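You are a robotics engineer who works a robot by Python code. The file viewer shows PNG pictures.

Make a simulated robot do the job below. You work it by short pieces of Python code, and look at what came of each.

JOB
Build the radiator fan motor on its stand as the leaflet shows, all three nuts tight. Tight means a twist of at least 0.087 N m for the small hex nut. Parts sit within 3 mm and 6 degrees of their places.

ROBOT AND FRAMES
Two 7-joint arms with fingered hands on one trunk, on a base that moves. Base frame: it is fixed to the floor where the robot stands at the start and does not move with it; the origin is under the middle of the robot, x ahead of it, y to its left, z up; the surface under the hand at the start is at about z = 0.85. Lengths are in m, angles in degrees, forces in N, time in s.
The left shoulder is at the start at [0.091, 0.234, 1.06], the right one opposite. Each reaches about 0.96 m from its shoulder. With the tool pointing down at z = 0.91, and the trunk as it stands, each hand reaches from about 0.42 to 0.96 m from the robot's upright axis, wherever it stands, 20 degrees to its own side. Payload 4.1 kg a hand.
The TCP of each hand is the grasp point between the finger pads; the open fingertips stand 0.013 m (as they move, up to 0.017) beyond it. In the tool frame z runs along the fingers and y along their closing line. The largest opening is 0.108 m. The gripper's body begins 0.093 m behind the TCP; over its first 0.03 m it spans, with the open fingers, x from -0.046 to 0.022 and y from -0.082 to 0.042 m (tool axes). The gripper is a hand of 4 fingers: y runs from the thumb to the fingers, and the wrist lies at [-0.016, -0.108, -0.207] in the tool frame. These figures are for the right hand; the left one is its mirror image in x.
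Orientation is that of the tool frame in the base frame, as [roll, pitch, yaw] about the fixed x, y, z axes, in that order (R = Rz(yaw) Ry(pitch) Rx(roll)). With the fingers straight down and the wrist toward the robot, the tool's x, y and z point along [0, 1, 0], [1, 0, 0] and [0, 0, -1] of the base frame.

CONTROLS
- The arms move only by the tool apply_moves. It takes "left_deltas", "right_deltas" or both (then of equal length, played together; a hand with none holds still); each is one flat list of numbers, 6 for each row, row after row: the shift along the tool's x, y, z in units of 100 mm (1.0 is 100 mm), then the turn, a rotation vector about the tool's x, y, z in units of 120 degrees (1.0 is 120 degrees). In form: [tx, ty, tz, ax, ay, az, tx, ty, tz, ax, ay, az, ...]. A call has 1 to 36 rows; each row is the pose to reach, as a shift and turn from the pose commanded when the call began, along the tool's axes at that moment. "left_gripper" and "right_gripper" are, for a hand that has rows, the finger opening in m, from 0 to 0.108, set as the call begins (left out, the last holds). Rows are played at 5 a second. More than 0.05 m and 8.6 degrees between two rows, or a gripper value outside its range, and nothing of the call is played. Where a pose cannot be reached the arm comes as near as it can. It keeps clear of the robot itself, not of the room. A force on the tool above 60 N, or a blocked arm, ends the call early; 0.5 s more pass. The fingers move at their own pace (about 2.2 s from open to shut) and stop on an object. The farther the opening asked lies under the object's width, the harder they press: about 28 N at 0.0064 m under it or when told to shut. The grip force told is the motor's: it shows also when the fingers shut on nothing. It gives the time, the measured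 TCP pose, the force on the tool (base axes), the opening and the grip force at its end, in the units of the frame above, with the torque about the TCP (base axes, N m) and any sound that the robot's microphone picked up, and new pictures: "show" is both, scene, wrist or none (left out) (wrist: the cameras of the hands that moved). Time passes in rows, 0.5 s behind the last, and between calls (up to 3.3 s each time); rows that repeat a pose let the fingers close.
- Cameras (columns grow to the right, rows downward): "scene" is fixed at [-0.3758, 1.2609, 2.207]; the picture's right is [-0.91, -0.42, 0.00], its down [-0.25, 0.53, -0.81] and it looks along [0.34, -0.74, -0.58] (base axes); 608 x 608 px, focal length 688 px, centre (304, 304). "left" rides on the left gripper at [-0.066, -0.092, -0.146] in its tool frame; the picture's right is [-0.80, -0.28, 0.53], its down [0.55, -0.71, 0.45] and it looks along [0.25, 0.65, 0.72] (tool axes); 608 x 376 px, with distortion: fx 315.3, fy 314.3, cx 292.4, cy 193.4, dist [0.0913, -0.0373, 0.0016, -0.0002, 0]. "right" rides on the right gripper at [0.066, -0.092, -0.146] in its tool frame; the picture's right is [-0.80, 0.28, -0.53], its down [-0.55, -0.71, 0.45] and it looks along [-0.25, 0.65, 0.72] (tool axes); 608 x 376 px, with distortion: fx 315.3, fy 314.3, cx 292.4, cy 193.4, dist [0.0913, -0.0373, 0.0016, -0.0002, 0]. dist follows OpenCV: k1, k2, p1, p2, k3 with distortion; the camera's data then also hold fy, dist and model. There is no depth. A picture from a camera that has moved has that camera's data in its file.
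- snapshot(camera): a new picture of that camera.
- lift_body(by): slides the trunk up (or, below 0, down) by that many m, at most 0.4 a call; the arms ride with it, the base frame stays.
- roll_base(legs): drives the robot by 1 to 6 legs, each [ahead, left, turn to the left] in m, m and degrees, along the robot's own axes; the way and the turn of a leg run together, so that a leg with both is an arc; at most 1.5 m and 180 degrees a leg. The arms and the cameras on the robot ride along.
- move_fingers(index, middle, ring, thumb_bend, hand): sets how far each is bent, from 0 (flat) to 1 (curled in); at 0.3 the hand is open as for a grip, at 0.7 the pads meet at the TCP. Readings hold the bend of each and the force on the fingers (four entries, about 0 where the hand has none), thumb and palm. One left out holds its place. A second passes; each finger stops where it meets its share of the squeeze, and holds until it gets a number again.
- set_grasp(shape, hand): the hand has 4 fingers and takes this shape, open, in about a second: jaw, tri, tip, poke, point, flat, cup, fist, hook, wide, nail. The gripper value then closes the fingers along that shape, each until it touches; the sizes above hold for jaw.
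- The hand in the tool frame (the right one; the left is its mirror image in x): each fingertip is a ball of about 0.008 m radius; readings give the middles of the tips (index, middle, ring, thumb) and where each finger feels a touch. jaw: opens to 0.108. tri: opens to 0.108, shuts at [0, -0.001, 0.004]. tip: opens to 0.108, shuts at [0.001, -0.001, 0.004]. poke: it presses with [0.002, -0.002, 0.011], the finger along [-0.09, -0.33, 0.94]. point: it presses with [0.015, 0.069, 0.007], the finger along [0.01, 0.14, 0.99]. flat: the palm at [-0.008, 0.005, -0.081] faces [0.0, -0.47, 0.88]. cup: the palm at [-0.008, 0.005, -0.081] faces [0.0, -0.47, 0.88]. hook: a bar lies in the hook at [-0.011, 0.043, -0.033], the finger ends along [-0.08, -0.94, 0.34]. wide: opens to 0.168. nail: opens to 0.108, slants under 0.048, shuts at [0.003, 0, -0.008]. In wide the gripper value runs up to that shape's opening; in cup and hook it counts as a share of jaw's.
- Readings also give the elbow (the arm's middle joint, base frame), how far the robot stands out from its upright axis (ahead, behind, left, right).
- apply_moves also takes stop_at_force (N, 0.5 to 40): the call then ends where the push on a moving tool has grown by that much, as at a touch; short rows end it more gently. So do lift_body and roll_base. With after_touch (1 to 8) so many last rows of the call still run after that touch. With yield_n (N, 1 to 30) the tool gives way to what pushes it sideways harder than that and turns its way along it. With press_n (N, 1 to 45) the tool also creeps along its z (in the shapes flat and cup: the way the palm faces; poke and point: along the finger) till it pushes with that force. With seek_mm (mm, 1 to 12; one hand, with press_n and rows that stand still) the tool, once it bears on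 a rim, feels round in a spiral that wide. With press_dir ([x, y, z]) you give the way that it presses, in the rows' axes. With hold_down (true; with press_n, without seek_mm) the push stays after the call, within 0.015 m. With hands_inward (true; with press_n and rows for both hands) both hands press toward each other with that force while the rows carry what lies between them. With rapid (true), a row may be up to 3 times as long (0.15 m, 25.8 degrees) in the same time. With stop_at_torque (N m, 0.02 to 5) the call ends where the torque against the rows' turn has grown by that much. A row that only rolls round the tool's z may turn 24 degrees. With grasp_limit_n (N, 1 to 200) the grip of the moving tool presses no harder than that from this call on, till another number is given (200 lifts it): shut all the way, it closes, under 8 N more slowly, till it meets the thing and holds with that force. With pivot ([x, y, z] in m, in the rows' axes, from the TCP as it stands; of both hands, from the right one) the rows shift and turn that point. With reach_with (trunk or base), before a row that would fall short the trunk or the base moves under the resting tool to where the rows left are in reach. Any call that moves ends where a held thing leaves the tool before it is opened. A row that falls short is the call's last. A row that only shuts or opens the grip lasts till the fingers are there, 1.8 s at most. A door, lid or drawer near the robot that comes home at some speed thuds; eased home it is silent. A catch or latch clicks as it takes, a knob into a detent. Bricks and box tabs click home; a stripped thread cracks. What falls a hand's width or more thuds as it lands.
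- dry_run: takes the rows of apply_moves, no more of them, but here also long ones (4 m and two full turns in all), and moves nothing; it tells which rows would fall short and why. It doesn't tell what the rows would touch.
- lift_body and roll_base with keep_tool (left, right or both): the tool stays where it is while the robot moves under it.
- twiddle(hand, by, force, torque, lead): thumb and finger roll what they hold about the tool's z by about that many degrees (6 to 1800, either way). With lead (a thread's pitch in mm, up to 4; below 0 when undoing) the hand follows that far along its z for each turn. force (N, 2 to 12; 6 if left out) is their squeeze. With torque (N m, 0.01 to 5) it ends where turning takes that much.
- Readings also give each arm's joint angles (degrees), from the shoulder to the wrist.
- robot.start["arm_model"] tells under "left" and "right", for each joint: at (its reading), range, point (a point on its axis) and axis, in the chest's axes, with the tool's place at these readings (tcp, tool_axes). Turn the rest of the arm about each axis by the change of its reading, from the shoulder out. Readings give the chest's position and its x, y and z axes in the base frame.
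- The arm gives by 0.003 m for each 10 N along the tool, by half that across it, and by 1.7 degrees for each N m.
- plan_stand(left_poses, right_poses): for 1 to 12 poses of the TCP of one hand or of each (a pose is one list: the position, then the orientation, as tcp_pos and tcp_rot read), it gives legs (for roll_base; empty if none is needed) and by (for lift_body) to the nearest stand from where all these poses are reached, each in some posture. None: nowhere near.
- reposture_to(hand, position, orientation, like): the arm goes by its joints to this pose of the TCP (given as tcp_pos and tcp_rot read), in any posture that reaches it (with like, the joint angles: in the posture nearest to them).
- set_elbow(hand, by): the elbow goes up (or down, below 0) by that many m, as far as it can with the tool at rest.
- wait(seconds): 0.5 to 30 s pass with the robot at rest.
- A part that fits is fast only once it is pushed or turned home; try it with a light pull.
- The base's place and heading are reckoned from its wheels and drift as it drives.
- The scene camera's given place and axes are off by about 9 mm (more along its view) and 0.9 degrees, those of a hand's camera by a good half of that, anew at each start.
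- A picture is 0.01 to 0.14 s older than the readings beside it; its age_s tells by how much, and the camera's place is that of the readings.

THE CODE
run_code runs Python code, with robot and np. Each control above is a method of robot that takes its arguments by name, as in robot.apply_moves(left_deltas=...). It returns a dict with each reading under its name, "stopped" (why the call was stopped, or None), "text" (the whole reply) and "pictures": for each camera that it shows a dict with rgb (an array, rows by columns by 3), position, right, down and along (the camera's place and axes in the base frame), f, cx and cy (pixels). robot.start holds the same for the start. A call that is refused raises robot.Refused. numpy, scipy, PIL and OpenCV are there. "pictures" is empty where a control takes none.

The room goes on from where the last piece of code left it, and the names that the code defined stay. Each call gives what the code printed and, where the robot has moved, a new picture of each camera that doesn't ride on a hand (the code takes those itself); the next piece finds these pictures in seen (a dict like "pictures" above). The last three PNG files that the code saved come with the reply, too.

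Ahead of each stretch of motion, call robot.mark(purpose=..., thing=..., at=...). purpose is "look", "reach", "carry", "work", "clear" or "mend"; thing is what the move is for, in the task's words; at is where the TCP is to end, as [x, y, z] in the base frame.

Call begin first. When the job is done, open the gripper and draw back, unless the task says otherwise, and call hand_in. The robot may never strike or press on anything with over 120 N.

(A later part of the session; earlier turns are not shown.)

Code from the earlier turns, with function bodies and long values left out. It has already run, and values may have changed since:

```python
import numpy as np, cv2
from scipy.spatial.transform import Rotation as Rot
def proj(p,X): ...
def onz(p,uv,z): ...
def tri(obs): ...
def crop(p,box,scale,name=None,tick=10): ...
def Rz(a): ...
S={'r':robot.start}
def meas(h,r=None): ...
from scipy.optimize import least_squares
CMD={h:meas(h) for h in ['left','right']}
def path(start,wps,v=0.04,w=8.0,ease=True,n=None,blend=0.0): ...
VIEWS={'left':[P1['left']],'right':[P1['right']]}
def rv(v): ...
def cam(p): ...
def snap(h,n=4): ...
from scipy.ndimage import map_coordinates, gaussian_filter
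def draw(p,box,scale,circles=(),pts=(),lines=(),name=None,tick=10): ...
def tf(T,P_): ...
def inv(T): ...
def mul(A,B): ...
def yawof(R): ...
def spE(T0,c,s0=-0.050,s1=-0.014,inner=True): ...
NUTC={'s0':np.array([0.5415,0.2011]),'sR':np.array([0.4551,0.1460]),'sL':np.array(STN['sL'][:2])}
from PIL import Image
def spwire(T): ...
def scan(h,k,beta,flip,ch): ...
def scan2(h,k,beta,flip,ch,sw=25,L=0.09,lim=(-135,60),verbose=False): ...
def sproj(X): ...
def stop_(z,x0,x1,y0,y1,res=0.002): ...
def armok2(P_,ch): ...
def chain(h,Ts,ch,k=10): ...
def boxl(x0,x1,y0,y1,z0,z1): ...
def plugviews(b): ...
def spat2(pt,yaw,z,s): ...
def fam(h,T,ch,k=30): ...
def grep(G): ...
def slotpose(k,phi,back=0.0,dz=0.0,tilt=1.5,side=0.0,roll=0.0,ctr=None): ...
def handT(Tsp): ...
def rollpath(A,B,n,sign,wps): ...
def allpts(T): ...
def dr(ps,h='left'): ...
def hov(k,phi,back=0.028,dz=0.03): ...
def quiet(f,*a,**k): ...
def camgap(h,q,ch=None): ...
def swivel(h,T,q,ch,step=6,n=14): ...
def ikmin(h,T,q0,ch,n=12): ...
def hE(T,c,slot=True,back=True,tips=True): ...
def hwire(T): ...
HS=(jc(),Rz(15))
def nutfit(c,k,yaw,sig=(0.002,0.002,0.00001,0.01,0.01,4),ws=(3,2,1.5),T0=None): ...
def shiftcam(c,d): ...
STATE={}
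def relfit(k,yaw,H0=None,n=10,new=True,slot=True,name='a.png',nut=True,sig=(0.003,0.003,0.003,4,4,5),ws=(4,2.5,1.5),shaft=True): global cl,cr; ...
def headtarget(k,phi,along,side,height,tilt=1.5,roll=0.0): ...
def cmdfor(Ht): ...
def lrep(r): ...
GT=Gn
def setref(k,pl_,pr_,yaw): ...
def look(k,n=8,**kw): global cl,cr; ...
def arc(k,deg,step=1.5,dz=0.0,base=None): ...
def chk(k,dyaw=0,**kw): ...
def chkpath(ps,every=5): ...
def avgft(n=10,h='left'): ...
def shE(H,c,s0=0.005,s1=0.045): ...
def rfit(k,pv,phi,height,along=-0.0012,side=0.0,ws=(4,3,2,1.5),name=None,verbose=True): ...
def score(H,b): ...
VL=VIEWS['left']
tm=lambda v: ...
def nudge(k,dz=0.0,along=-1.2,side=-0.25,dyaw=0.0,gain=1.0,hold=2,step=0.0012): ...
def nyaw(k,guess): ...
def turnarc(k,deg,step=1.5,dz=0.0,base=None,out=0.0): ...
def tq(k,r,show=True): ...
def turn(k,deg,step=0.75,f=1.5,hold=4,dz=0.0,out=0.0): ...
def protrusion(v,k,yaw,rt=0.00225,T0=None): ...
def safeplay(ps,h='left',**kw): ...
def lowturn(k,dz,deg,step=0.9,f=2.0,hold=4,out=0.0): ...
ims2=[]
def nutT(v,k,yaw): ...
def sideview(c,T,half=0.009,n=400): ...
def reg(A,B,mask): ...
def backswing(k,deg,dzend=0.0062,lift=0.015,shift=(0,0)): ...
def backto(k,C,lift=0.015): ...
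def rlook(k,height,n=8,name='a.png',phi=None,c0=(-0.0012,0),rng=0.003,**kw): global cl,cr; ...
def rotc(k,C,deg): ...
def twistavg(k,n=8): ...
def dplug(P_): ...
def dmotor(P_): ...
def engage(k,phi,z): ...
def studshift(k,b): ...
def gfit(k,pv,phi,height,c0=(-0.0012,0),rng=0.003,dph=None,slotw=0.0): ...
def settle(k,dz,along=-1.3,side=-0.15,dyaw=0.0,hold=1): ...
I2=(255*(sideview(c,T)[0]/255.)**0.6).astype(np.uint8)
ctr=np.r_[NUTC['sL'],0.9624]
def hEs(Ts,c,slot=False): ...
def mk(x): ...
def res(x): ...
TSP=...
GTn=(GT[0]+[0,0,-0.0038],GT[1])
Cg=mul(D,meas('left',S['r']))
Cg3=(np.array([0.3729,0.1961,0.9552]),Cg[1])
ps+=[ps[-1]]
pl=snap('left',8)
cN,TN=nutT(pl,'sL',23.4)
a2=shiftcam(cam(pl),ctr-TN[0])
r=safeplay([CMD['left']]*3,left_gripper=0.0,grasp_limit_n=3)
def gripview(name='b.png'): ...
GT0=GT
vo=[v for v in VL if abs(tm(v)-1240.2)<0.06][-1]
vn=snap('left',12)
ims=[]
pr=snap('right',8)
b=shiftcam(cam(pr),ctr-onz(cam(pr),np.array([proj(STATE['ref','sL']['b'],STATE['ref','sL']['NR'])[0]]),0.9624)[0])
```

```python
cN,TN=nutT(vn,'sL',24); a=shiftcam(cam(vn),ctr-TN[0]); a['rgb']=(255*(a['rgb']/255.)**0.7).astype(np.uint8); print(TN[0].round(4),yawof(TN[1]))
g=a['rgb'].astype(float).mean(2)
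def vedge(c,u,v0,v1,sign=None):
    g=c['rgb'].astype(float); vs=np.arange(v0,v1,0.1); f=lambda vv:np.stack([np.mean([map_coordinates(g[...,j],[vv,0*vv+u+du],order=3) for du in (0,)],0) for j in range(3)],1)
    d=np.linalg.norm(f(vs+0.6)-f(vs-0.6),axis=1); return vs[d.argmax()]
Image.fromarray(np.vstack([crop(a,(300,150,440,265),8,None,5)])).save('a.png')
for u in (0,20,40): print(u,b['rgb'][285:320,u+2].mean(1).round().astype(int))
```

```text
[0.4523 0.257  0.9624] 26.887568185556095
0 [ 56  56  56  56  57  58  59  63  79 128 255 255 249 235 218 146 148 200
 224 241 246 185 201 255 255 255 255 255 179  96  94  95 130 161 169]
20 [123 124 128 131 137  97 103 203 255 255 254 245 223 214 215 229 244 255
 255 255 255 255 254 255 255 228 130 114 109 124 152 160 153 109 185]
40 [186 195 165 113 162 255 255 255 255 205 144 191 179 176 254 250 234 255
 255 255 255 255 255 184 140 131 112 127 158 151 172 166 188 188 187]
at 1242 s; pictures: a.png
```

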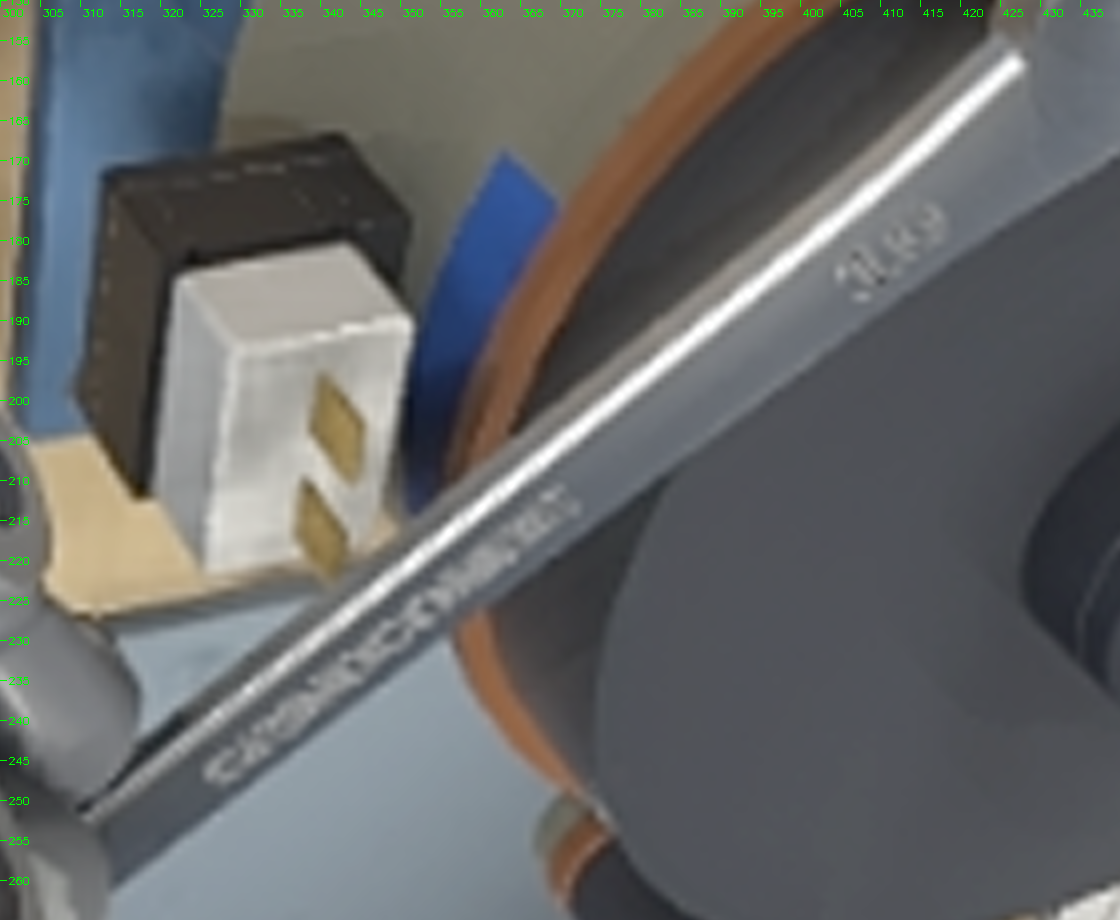

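```python
def res(x):
    T=mk(x); S_=tf(T,np.c_[np.linspace(-0.05,0.05,40),np.zeros((40,2))]); L=proj(b,S_); M=proj(a,S_)
    o=[np.interp(2,L[:,0],L[:,1])-304.8,np.interp(42,L[:,0],L[:,1])-300.1,np.interp(320,M[:,0],M[:,1])-249.1,np.interp(350,M[:,0],M[:,1])-224.5]
    o+=[(x[1]+1.4)/0.5,(x[2]+0.1)/0.3,(x[3]-0.8)/1.0,x[5]/3]; return o
s=least_squares(res,[59,-1.5,0,0.5,-3,0]); print(s.x.round(2),s.fun.round(2)); TSP=mk(s.x); print('grip pt',tf(TSP,[-0.037,0,0])[0].round(4),Rot.from_matrix(TSP[1]).as_euler('ZYX',degrees=True).round(1))
print('shaft in tool now',(tf(mul(inv(a['T']),TSP),[-0.037,0,0])[0]*1000).round(1))
c1206=cam([v for v in VIEWS['right'] if abs(tm(v)-1206.1)<0.06][-1])
print(tri([(a,(329,193)),(c1206,(133.4,167.4))]),tri([(a,(325.5,221.5)),(c1206,(102.9,188))]))
Image.fromarray(np.vstack([draw(a,(270,120,490,300),5,lines=spwire(TSP)),draw(b,(0,240,220,330),5,lines=spwire(TSP))])).save('a.png')
```

```text
[ 5.985e+01 -1.400e+00 -1.000e-01  6.500e-01 -3.520e+00  4.000e-02] [ 0.26 -0.34 -0.19  0.25 -0.   -0.02 -0.15  0.01]
grip pt [0.3853 0.1834 0.9547] [44.8 -3.4  1. ]
shaft in tool now [-0.5 -1.3 16.4]
(array([0.40641639, 0.21291211, 0.93246899]), [array([-0.9,  0.6]), array([1.1, 0.3])]) (array([0.40653656, 0.18899925, 0.9324563 ]), [array([-1.1,  0.8]), array([1.7, 0.4])])
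at 1242 s; pictures: a.png
```

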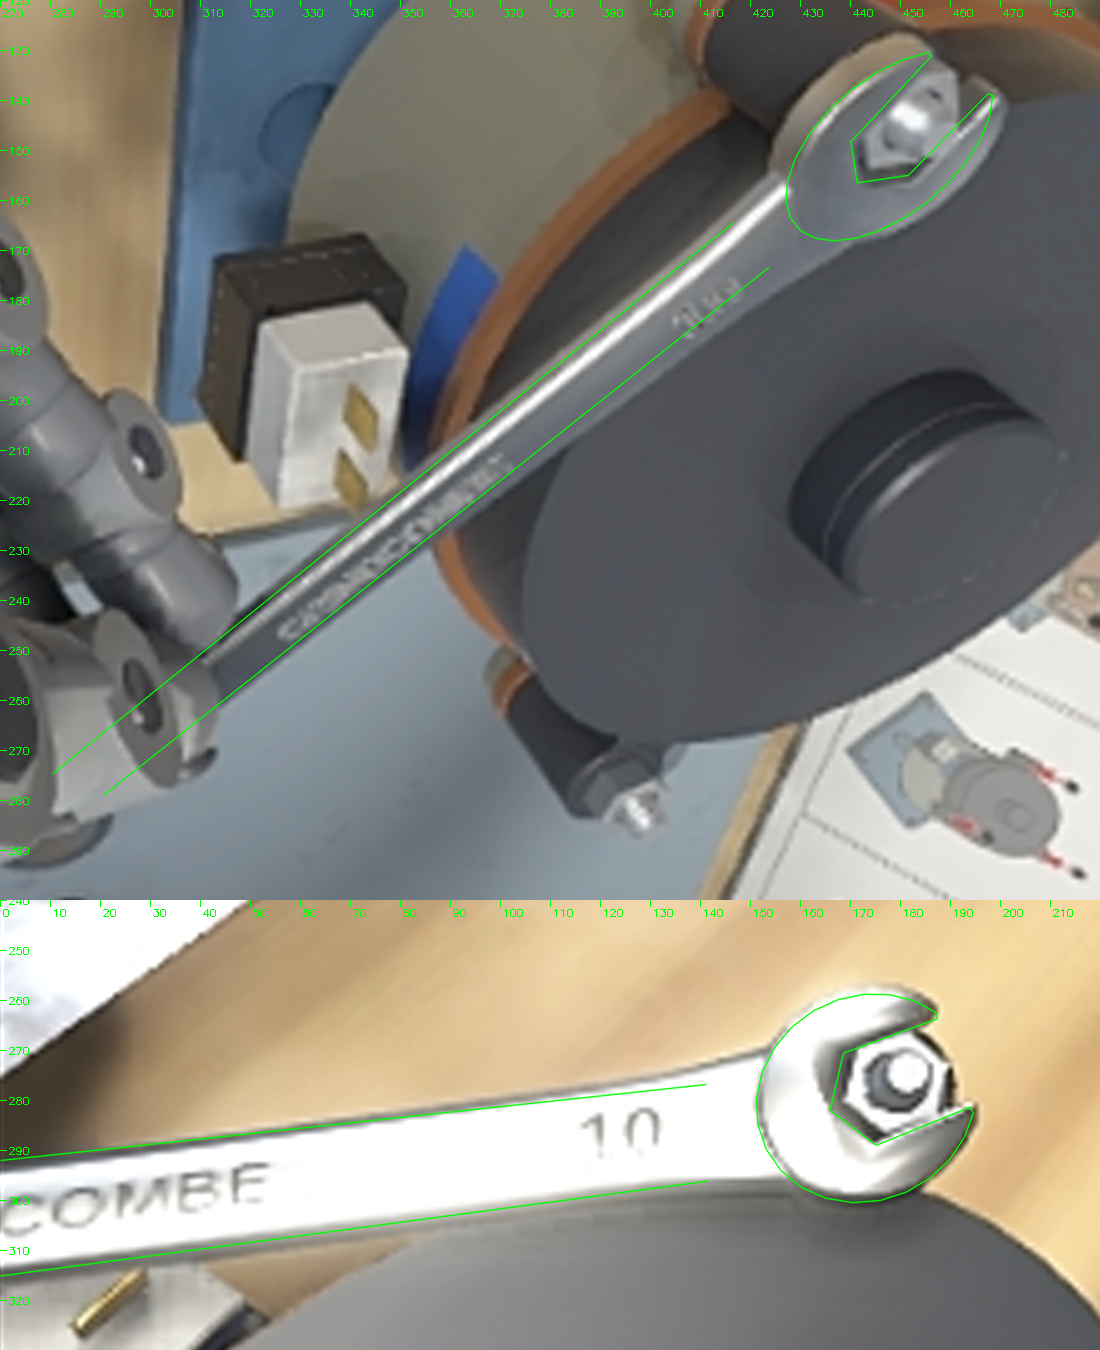

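```python
gp=np.array([-0.037,0,0]); GTn=(np.array([-0.0003,0.0009,0.0030])-GT0[1]@gp,GT0[1])
Tt=mul(TSP,inv(GTn)); D=mul(Tt,inv(a['T'])); Cg=mul(D,meas('left',S['r'])); print('target',Cg[0].round(4),Rot.from_matrix(Cg[1]).as_euler('xyz',degrees=True).round(1),'now',CMD['left'][0].round(4))
tip=tf(Tt,[-0.01,0.016,0.0053])[0]; print('index tip',tip.round(4),'to plug %.4f'%(np.linalg.norm(np.maximum(np.abs(tip-[0.4155,0.201,0.91])-[0.009,0.012,0.0225],0))-0.008))
p0,Rc=CMD['left']; bk=(p0-Rc[:,2]*0.0015,Rc)
ps=[bk]*4+path(bk,[Cg],0.0035,2); ps+=[ps[-1]]
robot.mark(purpose='mend',thing='spanner hanging on the left nut',at=[float(x) for x in Cg[0]])
r=safeplay(ps,left_gripper=0.018,stop_at_force=2.5); print(r['left_fingertips'])
pl=snap('left',8); cN,TN=nutT(pl,'sL',26); a2=shiftcam(cam(pl),ctr-TN[0]); a2['rgb']=(255*(a2['rgb']/255.)**0.7).astype(np.uint8); print(TN[0].round(4))
print('shaft in tool',(tf(mul(inv(a2['T']),TSP),gp)[0]*1000).round(1))
pr=snap('right',8); b=shiftcam(cam(pr),ctr-onz(cam(pr),np.array([proj(STATE['ref','sL']['b'],STATE['ref','sL']['NR'])[0]]),0.9624)[0])
Image.fromarray(np.vstack([draw(a2,(260,120,480,300),5,lines=spwire(TSP)),draw(b,(0,240,220,330),5,lines=spwire(TSP))])).save('a.png')
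```

```text
target [0.3812 0.1863 0.9561] [ -95.8    6.8 -136.2] now [0.3729 0.1961 0.9552]
index tip [0.3941 0.1908 0.9407] to plug 0.0068
t 1244.4 stop None p [0.3812, 0.1871, 0.9561] track [ 0.   0.8 -0. ] F [0.2, 1.0, -0.2] mean None T [0.03, -0.03, -0.02] gf 0.2 ff [0.1, 0.1, 0.1, 0.0, 0.1, 0.0]
[[-0.0093, 0.0159, 0.0048], [0.009, 0.017, 0.0046], [0.0267, -0.008, -0.0603], [-0.0008, -0.0172, 0.0027]]
[0.4525 0.257  0.9624]
shaft in tool [ 0.1 -0.6  3.4]
at 1244 s; pictures: scene, a.png
```

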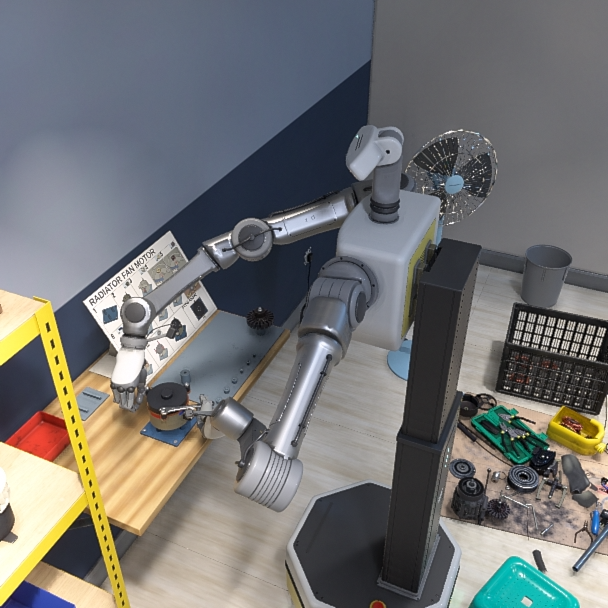

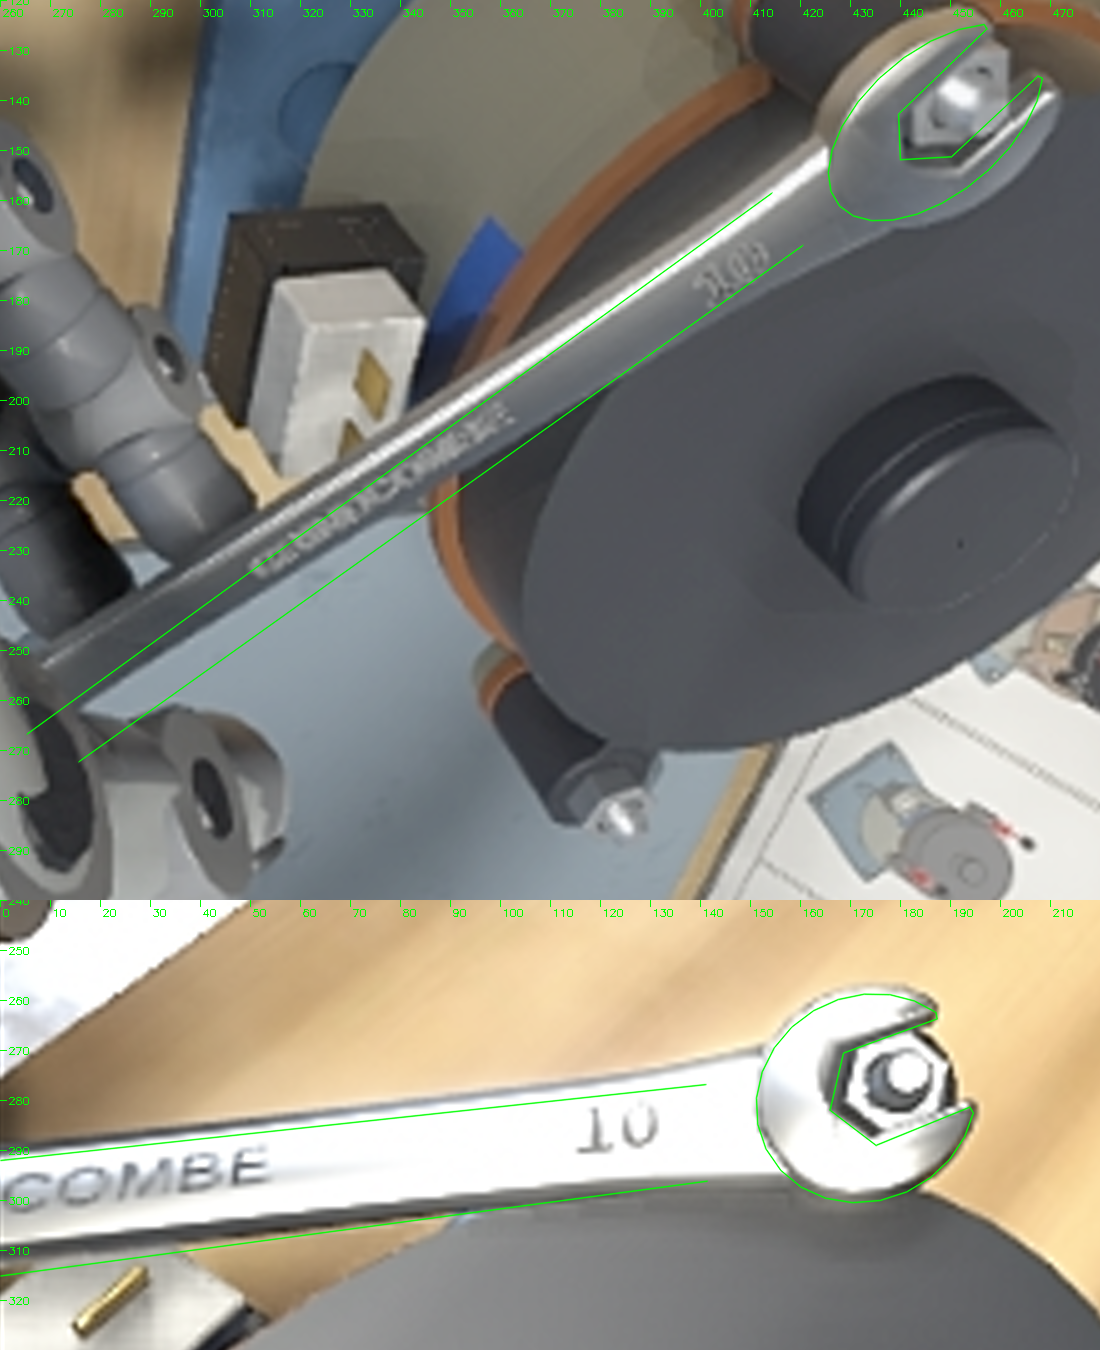

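```python
r=safeplay([CMD['left']]*3,left_gripper=0.0,grasp_limit_n=3); print(r['left_fingertips'],r.get('left_touch'),r['left_opening'])
gripview(); H=rlook('sL',0.0,phi=59)
```

```text
t 1245.9 stop None p [0.3811, 0.1872, 0.956] track [-0.1  0.9 -0.1] F [0.7, -0.3, 0.5] mean [0.16, -0.03, -0.09] T [0.0, 0.0, 0.0] gf 3.8 ff [1.7, 2.0, 0.0, 0.1, 3.7, 0.0]
[[-0.0102, 0.0071, 0.0041], [0.0098, 0.0049, 0.0053], [0.027, -0.0079, -0.0625], [-0.0003, -0.0107, 0.003]] [[-0.0104, 0.0011, 0.0022], [0.0091, -0.002, 0.0033], None, [0.0003, -0.0043, 0.0039]] 0.0
slot (by hand) 59.0 along -1.00 side 0.67 (assumed height 0.0)
at 1246 s; pictures: scene, b.png, a.png
```

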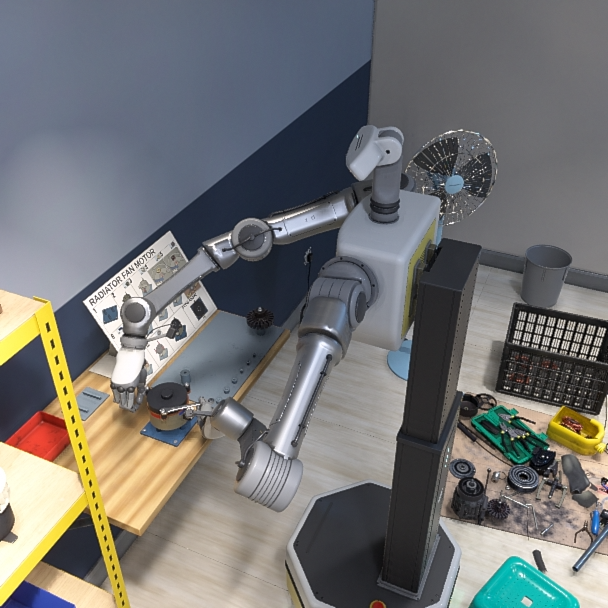

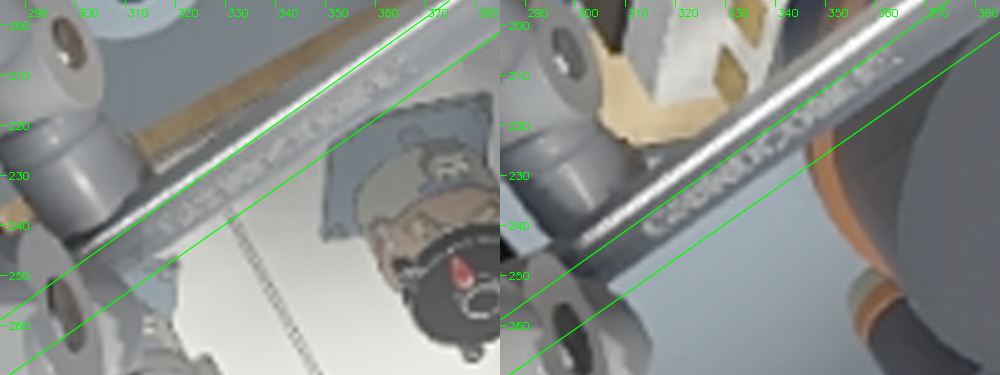

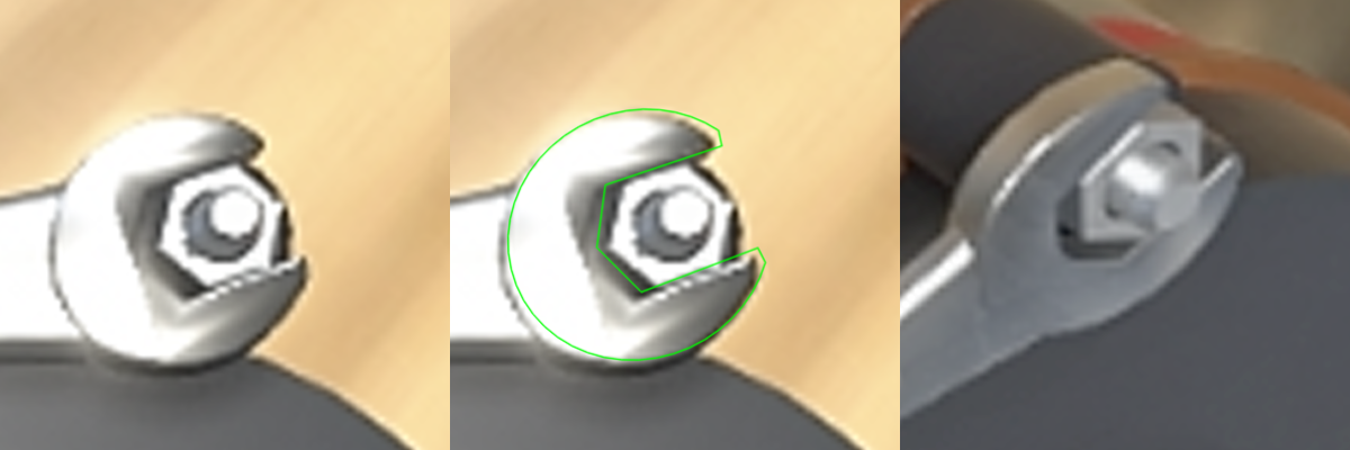

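```python
p0,Rc=CMD['left']; ax=Rz(44.8)[:,1]; c0=np.r_[NUTC['sL'],0.9599]
def about(C,c,R_): return (c+R_@(C[0]-c),R_@C[1])
ps=[CMD['left']]*2+[about(CMD['left'],c0,rv(ax*np.radians(x))) for x in (0.8,1.8,2.8,3.4)]; print(ps[-1][0],Rot.from_matrix(ps[-1][1]).as_euler('xyz',degrees=True))
r=safeplay(ps+[ps[-1]],left_gripper=0.0,grasp_limit_n=14); print(r['left_fingertips'],r.get('left_touch'),r['left_opening'])
gripview(); H=rlook('sL',0.0,phi=59); y=nyaw('sL',26)
```

```text
[0.38115783 0.18628886 0.96211298] [ -95.7523119     3.41200694 -136.15679986]
t 1247.8 stop None p [0.381, 0.1869, 0.9609] track [-0.2  0.6 -1.2] F [-0.3, 1.1, -0.1] mean None T [-0.03, 0.01, 0.0] gf 14.2 ff [7.3, 8.6, 0.0, 0.2, 15.6, 0.0]
[[-0.0113, 0.0062, 0.0038], [0.0082, 0.0049, 0.0044], [0.027, -0.0052, -0.0709], [-0.0014, -0.0081, 0.0029]] [[-0.0118, 0.0008, 0.0043], [0.007, 0.0001, 0.0038], None, [-0.0011, -0.0028, 0.0034]] 0.0
slot (by hand) 59.0 along 0.97 side 0.88 (assumed height 0.0)
nut flats at 55.4 raw 25.4
at 1248 s; pictures: scene, b.png, a.png
```

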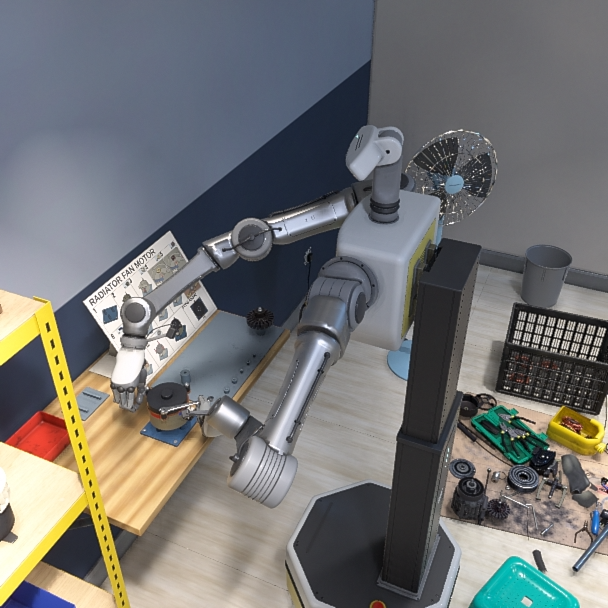

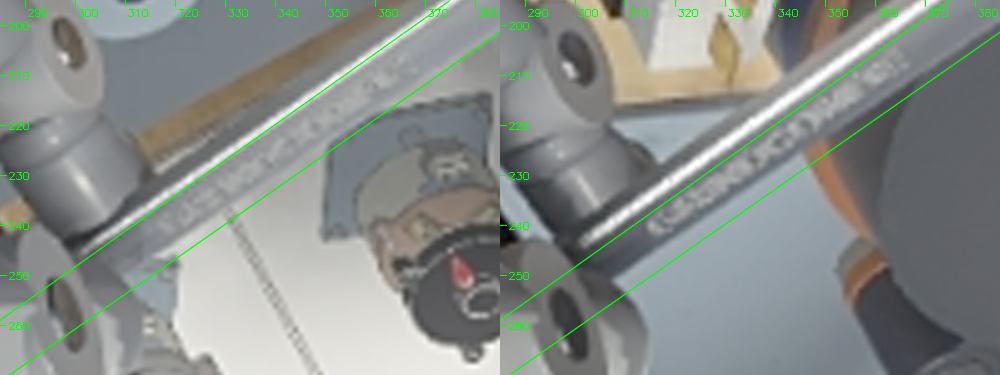

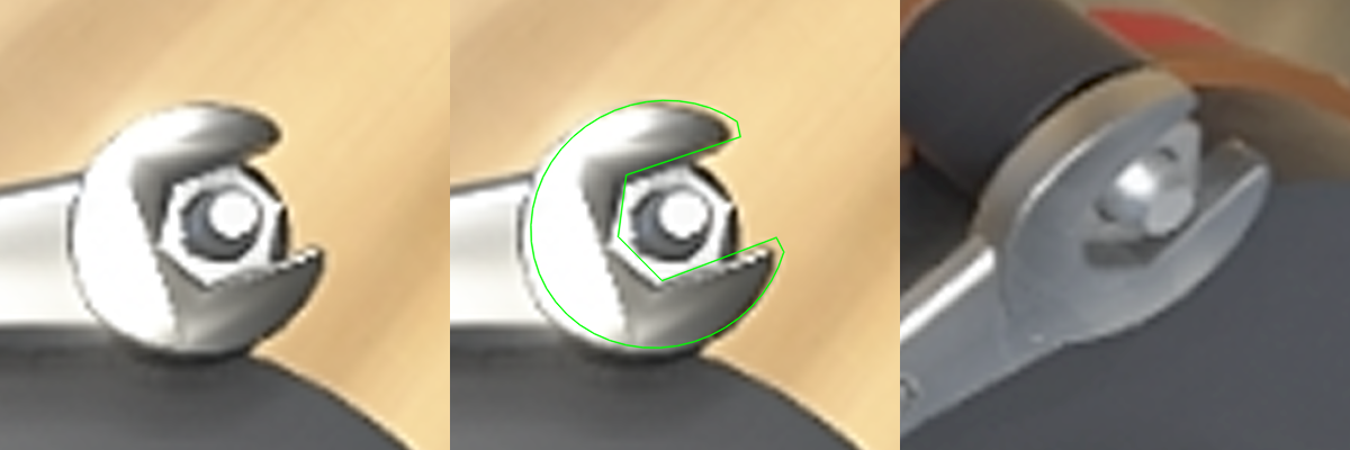

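```python
def sil2(c,T,s0,s1,w=3.0):
    """image rows of the two shaft silhouettes, for a line fit"""
    return [dict(e) for e in spE(T,c,s0,s1,inner=False)[-2:]]
def anchored(k,yaw,n=8):
    pl=snap('left',n); pr=snap('right',n); ctr=np.r_[NUTC[k],0.9624]
    cN,TN=nutT(pl,k,yaw); a=shiftcam(cam(pl),ctr-TN[0]); a['rgb']=(255*(a['rgb']/255.)**0.7).astype(np.uint8)
    b=shiftcam(cam(pr),ctr-onz(cam(pr),np.array([proj(STATE['ref',k]['b'],STATE['ref',k]['NR'])[0]]),0.9624)[0]); print('nut in left',TN[0].round(4)); return a,b
a,b=anchored('sL',25.4)
if np.abs(a['T'][0]-cam(VL[-1])['T'][0]-[0.0024,-0.0014,0]).max()>0.001: a0=cam(VL[-1]); a0['rgb']=a['rgb']; a=shiftcam(a0,np.array([0.0024,-0.0014,0])); print('kept old anchor')
Ts=mk([57,-0.3,0,2.7,0,0])
Image.fromarray(np.vstack([draw(a,(280,115,480,265),6,lines=spwire(Ts),tick=5),draw(b,(0,250,200,325),6,lines=spwire(Ts),tick=5)])).save('a.png')
```

```text
nut in left [0.4531 0.2564 0.9624]
at 1248 s; pictures: a.png
```

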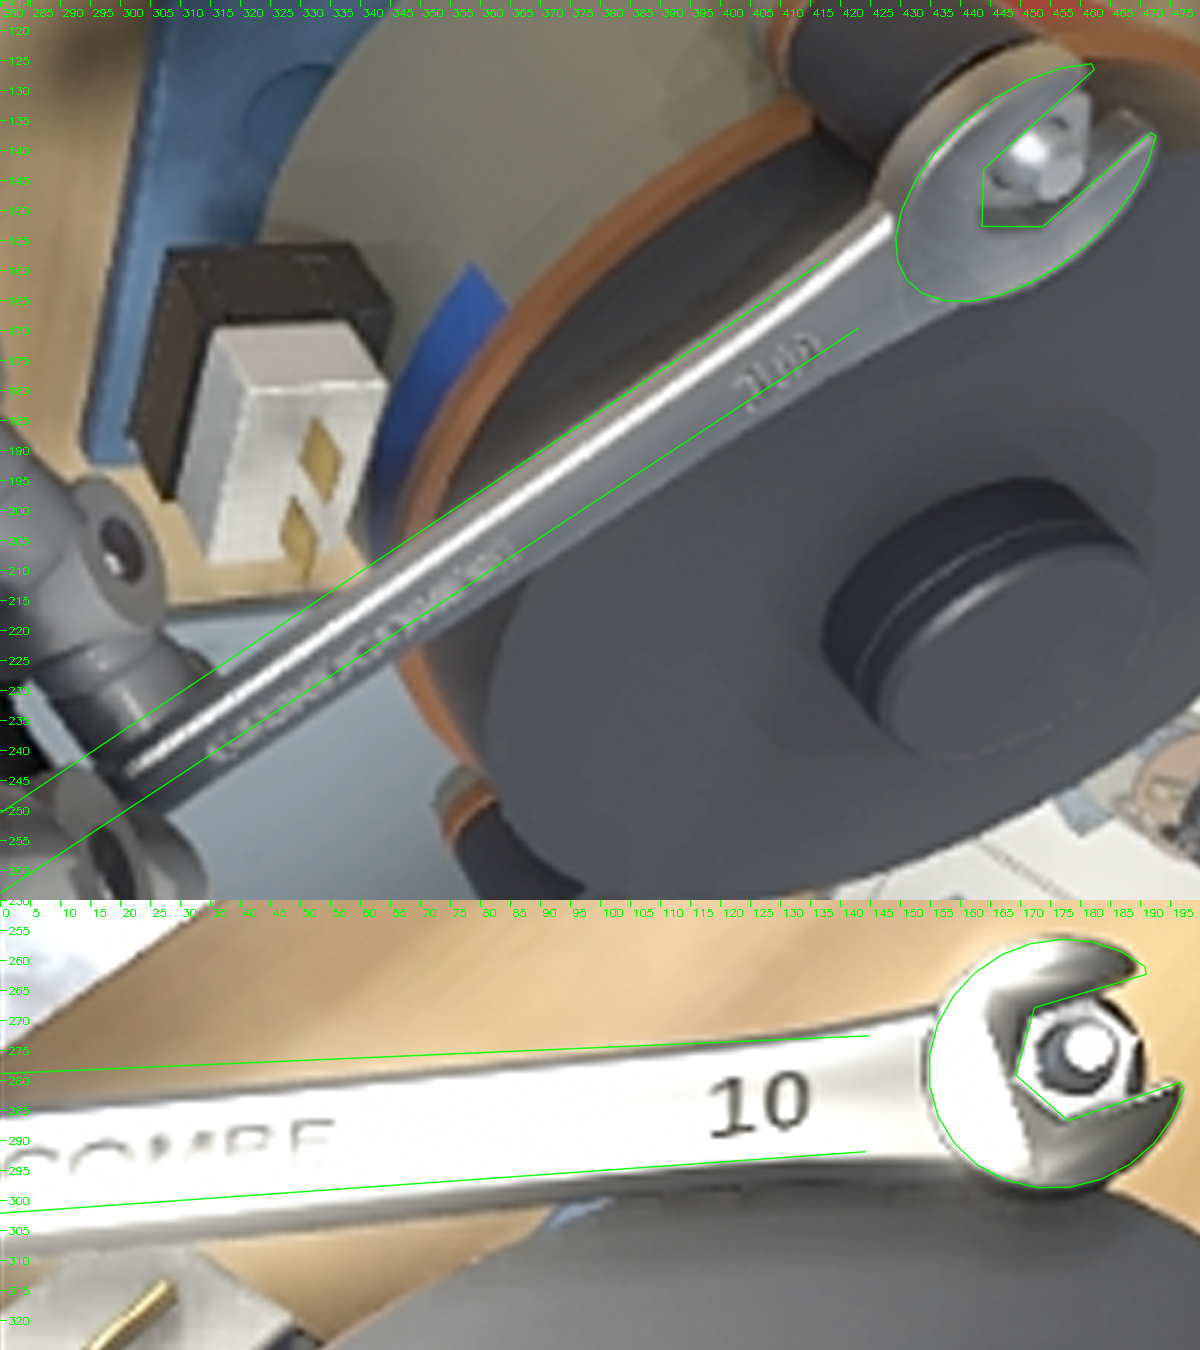

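```python
def res(x):
    T=mk(x); S_=tf(T,np.c_[np.linspace(-0.05,0.05,40),np.zeros((40,2))]); L=proj(b,S_); M=proj(a,S_)
    o=[np.interp(2,L[:,0],L[:,1])-296.3,np.interp(42,L[:,0],L[:,1])-293.3,np.interp(320,M[:,0],M[:,1])-232.6,np.interp(350,M[:,0],M[:,1])-211.4]
    o+=[(x[1]+0.4)/0.5,(x[2]+0.1)/0.3,(x[3]-2.7)/0.5,x[5]/3]; return o
s=least_squares(res,[59,-0.5,0,2.5,0,0]); print(s.x.round(2),s.fun.round(2)); TSP=mk(s.x); print('grip pt',tf(TSP,gp)[0].round(4),Rot.from_matrix(TSP[1]).as_euler('ZYX',degrees=True).round(1))
GT=mul(inv(a['T']),TSP); print('shaft in tool',(tf(GT,gp)[0]*1000).round(1),'jaw',(mul(GT,HS)[0]*1000).round(1)); print(GT[1].round(3)); print('slot - hand yaw',s.x[0]-S['r']['left_tcp_rot'][2])
```

```text
[58.29 -0.4  -0.1   2.64 -0.29  0.07] [ 0.31 -0.4  -0.35  0.46  0.   -0.   -0.12  0.02]
grip pt [0.3838 0.186  0.9621] [43.3 -0.3  0.1]
shaft in tool [-0.7 -0.5  1.3] jaw [-99.7   4.7   0.7]
[[-0.999 -0.006 -0.052]
 [ 0.051  0.099 -0.994]
 [ 0.011 -0.995 -0.098]]
slot - hand yaw 194.69130599542194
at 1248 s; pictures: none, as the robot has not moved
```

```python
d=turn('sL',18,step=0.9,f=3.5,hold=6,dz=-0.0018,out=0.0009); print(S['r'].get('left_touch'))
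H=rlook('sL',0.000); y=nyaw('sL',y+d+6)
```

```text
t 1253.1 stop None p [0.3628, 0.2113, 0.9601] track [ 0.3 -0.8 -0.2] F [-1.8, 0.1, -0.8] mean [-0.62, -0.54, -0.34] T [-0.01, 0.0, 0.01] gf 14.0 ff [8.0, 7.5, 0.0, 0.0, 15.1, 0.1]
  turned -17.5 j [   6.   85.  -67.  121.   -5.    4. -140.]
  twist: rxF 0.022 + Tz 0.010 = 0.032 | radial F 0.79 Fz 0.01
[[-0.0103, 0.0013, 0.004], [0.0091, 0.0005, 0.0044], None, [-0.0009, -0.003, 0.0041]]
slot (by hand) 41.1 along -1.76 side 0.76 (assumed height 0.0)
nut flats at 43.8 raw 13.8
at 1253 s; pictures: scene, a.png
```

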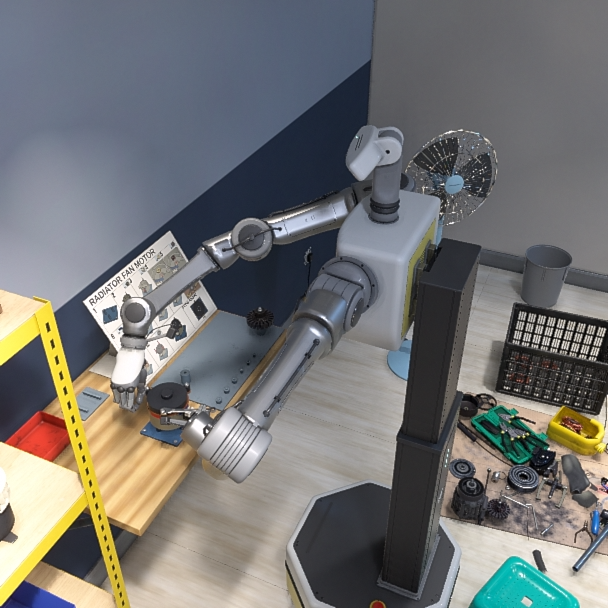

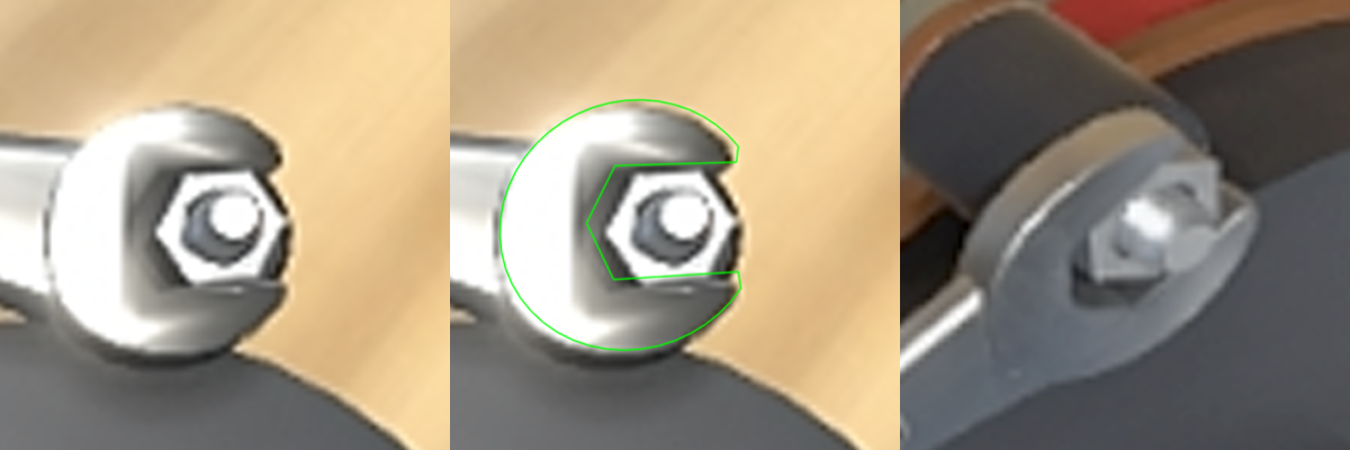

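```python
d=turn('sL',20,step=1.0,f=3.5,hold=7,dz=-0.0007,out=-0.0006); print(S['r'].get('left_touch'))
H=rlook('sL',0.000); y=nyaw('sL',y+d)
```

```text
t 1259.0 stop None p [0.3559, 0.2471, 0.9599] track [2.1 0.8 0.3] F [0.0, 0.2, 0.4] mean [0.14, -0.14, -0.28] T [0.0, 0.02, -0.02] gf 14.4 ff [6.9, 7.3, 0.0, 0.0, 14.1, 0.1]
  turned -20.5 j [  24.   88.  -84.  106.  -17.   30. -138.]
  twist: rxF 0.015 + Tz -0.020 = -0.005 | radial F -0.13 Fz 0.07
[[-0.0102, 0.0005, 0.0042], [0.009, -0.0007, 0.0045], None, [-0.0006, -0.0039, 0.005]]
slot (by hand) 20.6 along -0.98 side -0.10 (assumed height 0.0)
nut flats at 24.6 raw -5.4
at 1259 s; pictures: scene, a.png
```

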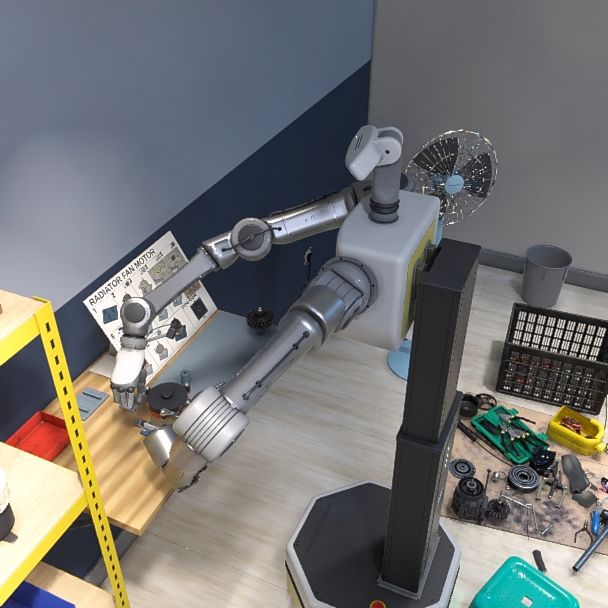

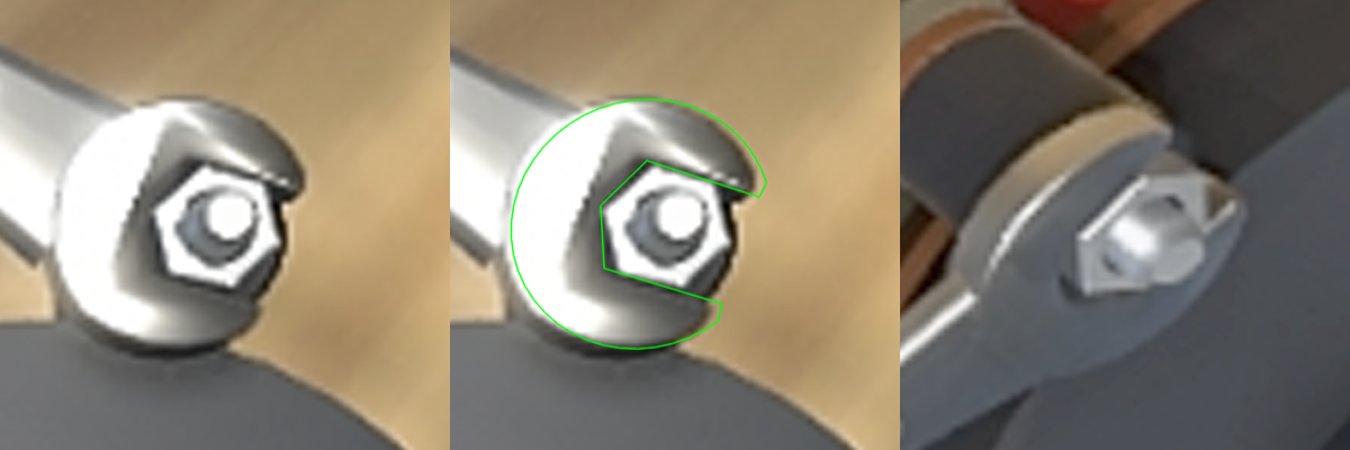

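```python
def prot(k,y,n=16):
    v=snap('left',n); c,T=nutT(v,k,y); im,el=sideview(c,T); I=(255*(im/255.)**0.6).astype(np.uint8); print('elev %.1f'%el); return I
IL=[prot('sL',y)]
out=np.hstack([ims2[0],ims2[4],I2,IL[-1]])
for yy in range(40,len(out),20): out[yy,::4]=(0,255,0)
Image.fromarray(out).save('b.png')
chkpath(turnarc('sL',24,2),2); print(dr(turnarc('sL',24,2)))
c=cam(snap('right')); Image.fromarray(c['rgb']).resize((1216,752),Image.BICUBIC).save('a.png')
```

```text
elev 37.4
1 [0.353 0.253 0.96 ] q [  27.   87.  -85.  102.  -20.   36. -137.] marg 35 hand 0.037 arm 0.082 elbow [0.12 0.54 1.33] camgap 0.104
3 [0.353 0.261 0.96 ] q [  29.   86.  -86.   98.  -22.   41. -137.] marg 35 hand 0.042 arm 0.066 elbow [0.12 0.54 1.33] camgap 0.104
5 [0.354 0.268 0.96 ] q [  31.   85.  -87.   95.  -24.   45. -138.] marg 34 hand 0.047 arm 0.051 elbow [0.13 0.54 1.33] camgap 0.104
7 [0.355 0.275 0.96 ] q [  33.   84.  -88.   91.  -26.   50. -139.] marg 33 hand 0.052 arm 0.036 elbow [0.14 0.54 1.33] camgap 0.104
9 [0.357 0.281 0.96 ] q [  35.   83.  -89.   88.  -28.   55. -140.] marg 32 hand 0.057 arm 0.022 elbow [0.15 0.53 1.32] camgap 0.104
11 [0.359 0.288 0.96 ] q [  37.   81.  -89.   85.  -30.   59. -141.] marg 31 hand 0.062 arm 0.010 elbow [0.16 0.53 1.32] camgap 0.104
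every row is in reach
at 1259 s; pictures: scene, b.png, a.png
```

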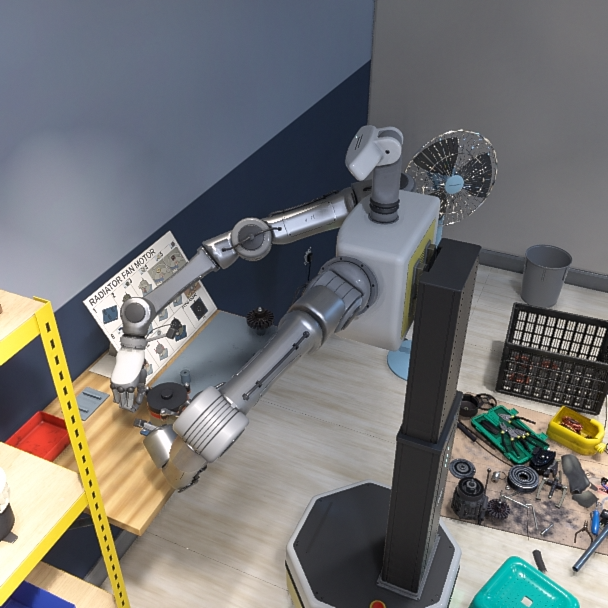

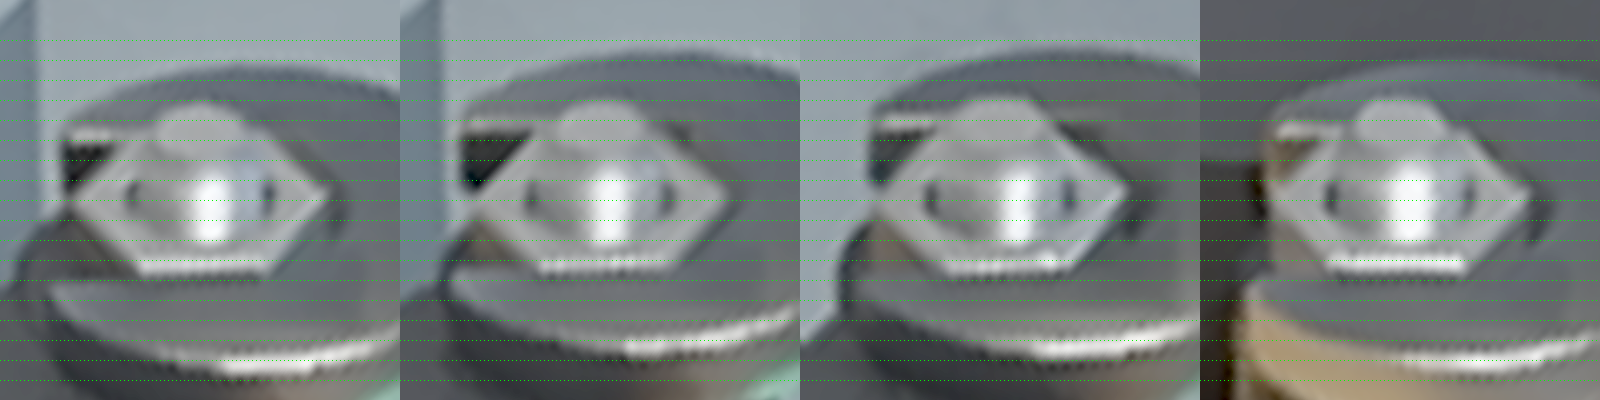

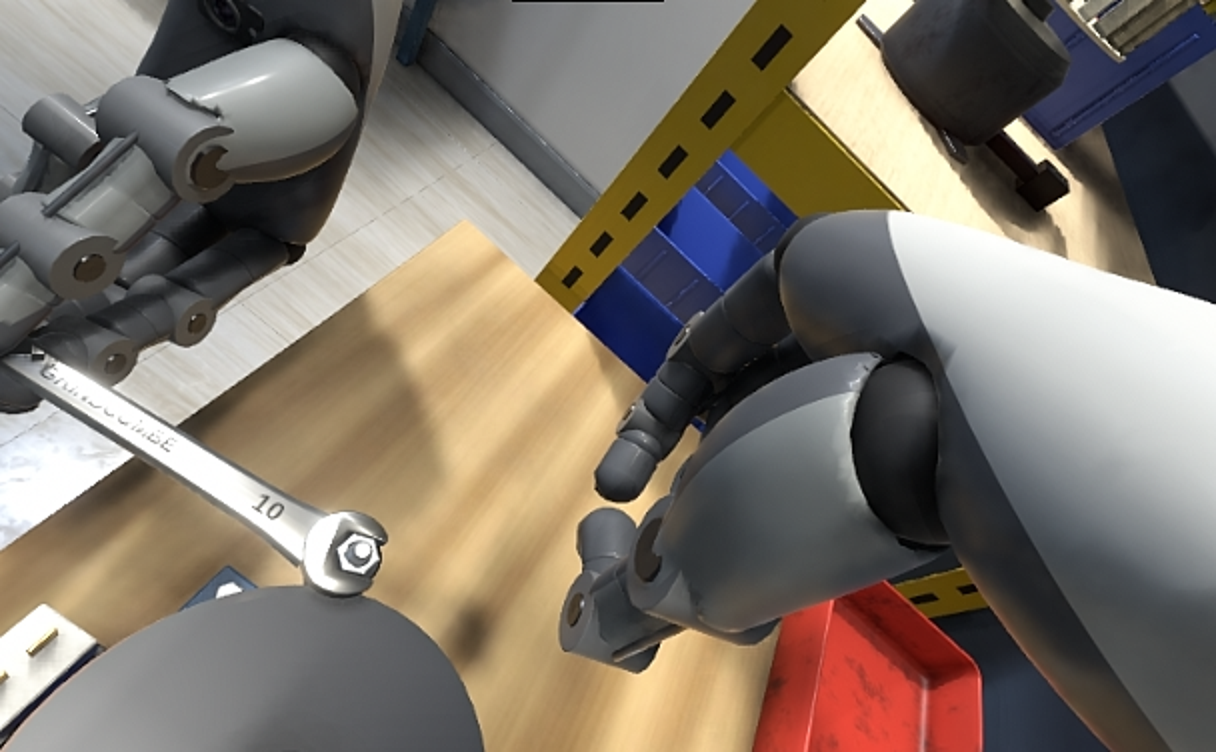

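```python
d=turn('sL',17,step=1.0,f=3.5,hold=7,out=0.0003); print(S['r'].get('left_touch'))
H=rlook('sL',0.000); y=nyaw('sL',y+d)
```

```text
t 1264.3 stop None p [0.3553, 0.2764, 0.9597] track [0.1 0.  0.1] F [0.1, -0.7, -1.9] mean [0.64, 0.07, -0.47] T [0.01, -0.01, -0.01] gf 14.3 ff [6.2, 7.7, 0.0, 0.1, 13.9, 0.0]
  turned -16.7 j [  34.   84.  -89.   92.  -26.   50. -140.]
  twist: rxF -0.020 + Tz -0.010 = -0.030 | radial F -0.61 Fz -0.12
[[-0.0102, 0.0001, 0.0043], [0.0094, -0.0013, 0.004], None, [-0.0008, -0.0042, 0.0038]]
slot (by hand) 3.9 along -1.91 side 0.22 (assumed height 0.0)
nut flats at 6.5 raw -23.5
at 1264 s; pictures: scene, a.png
```

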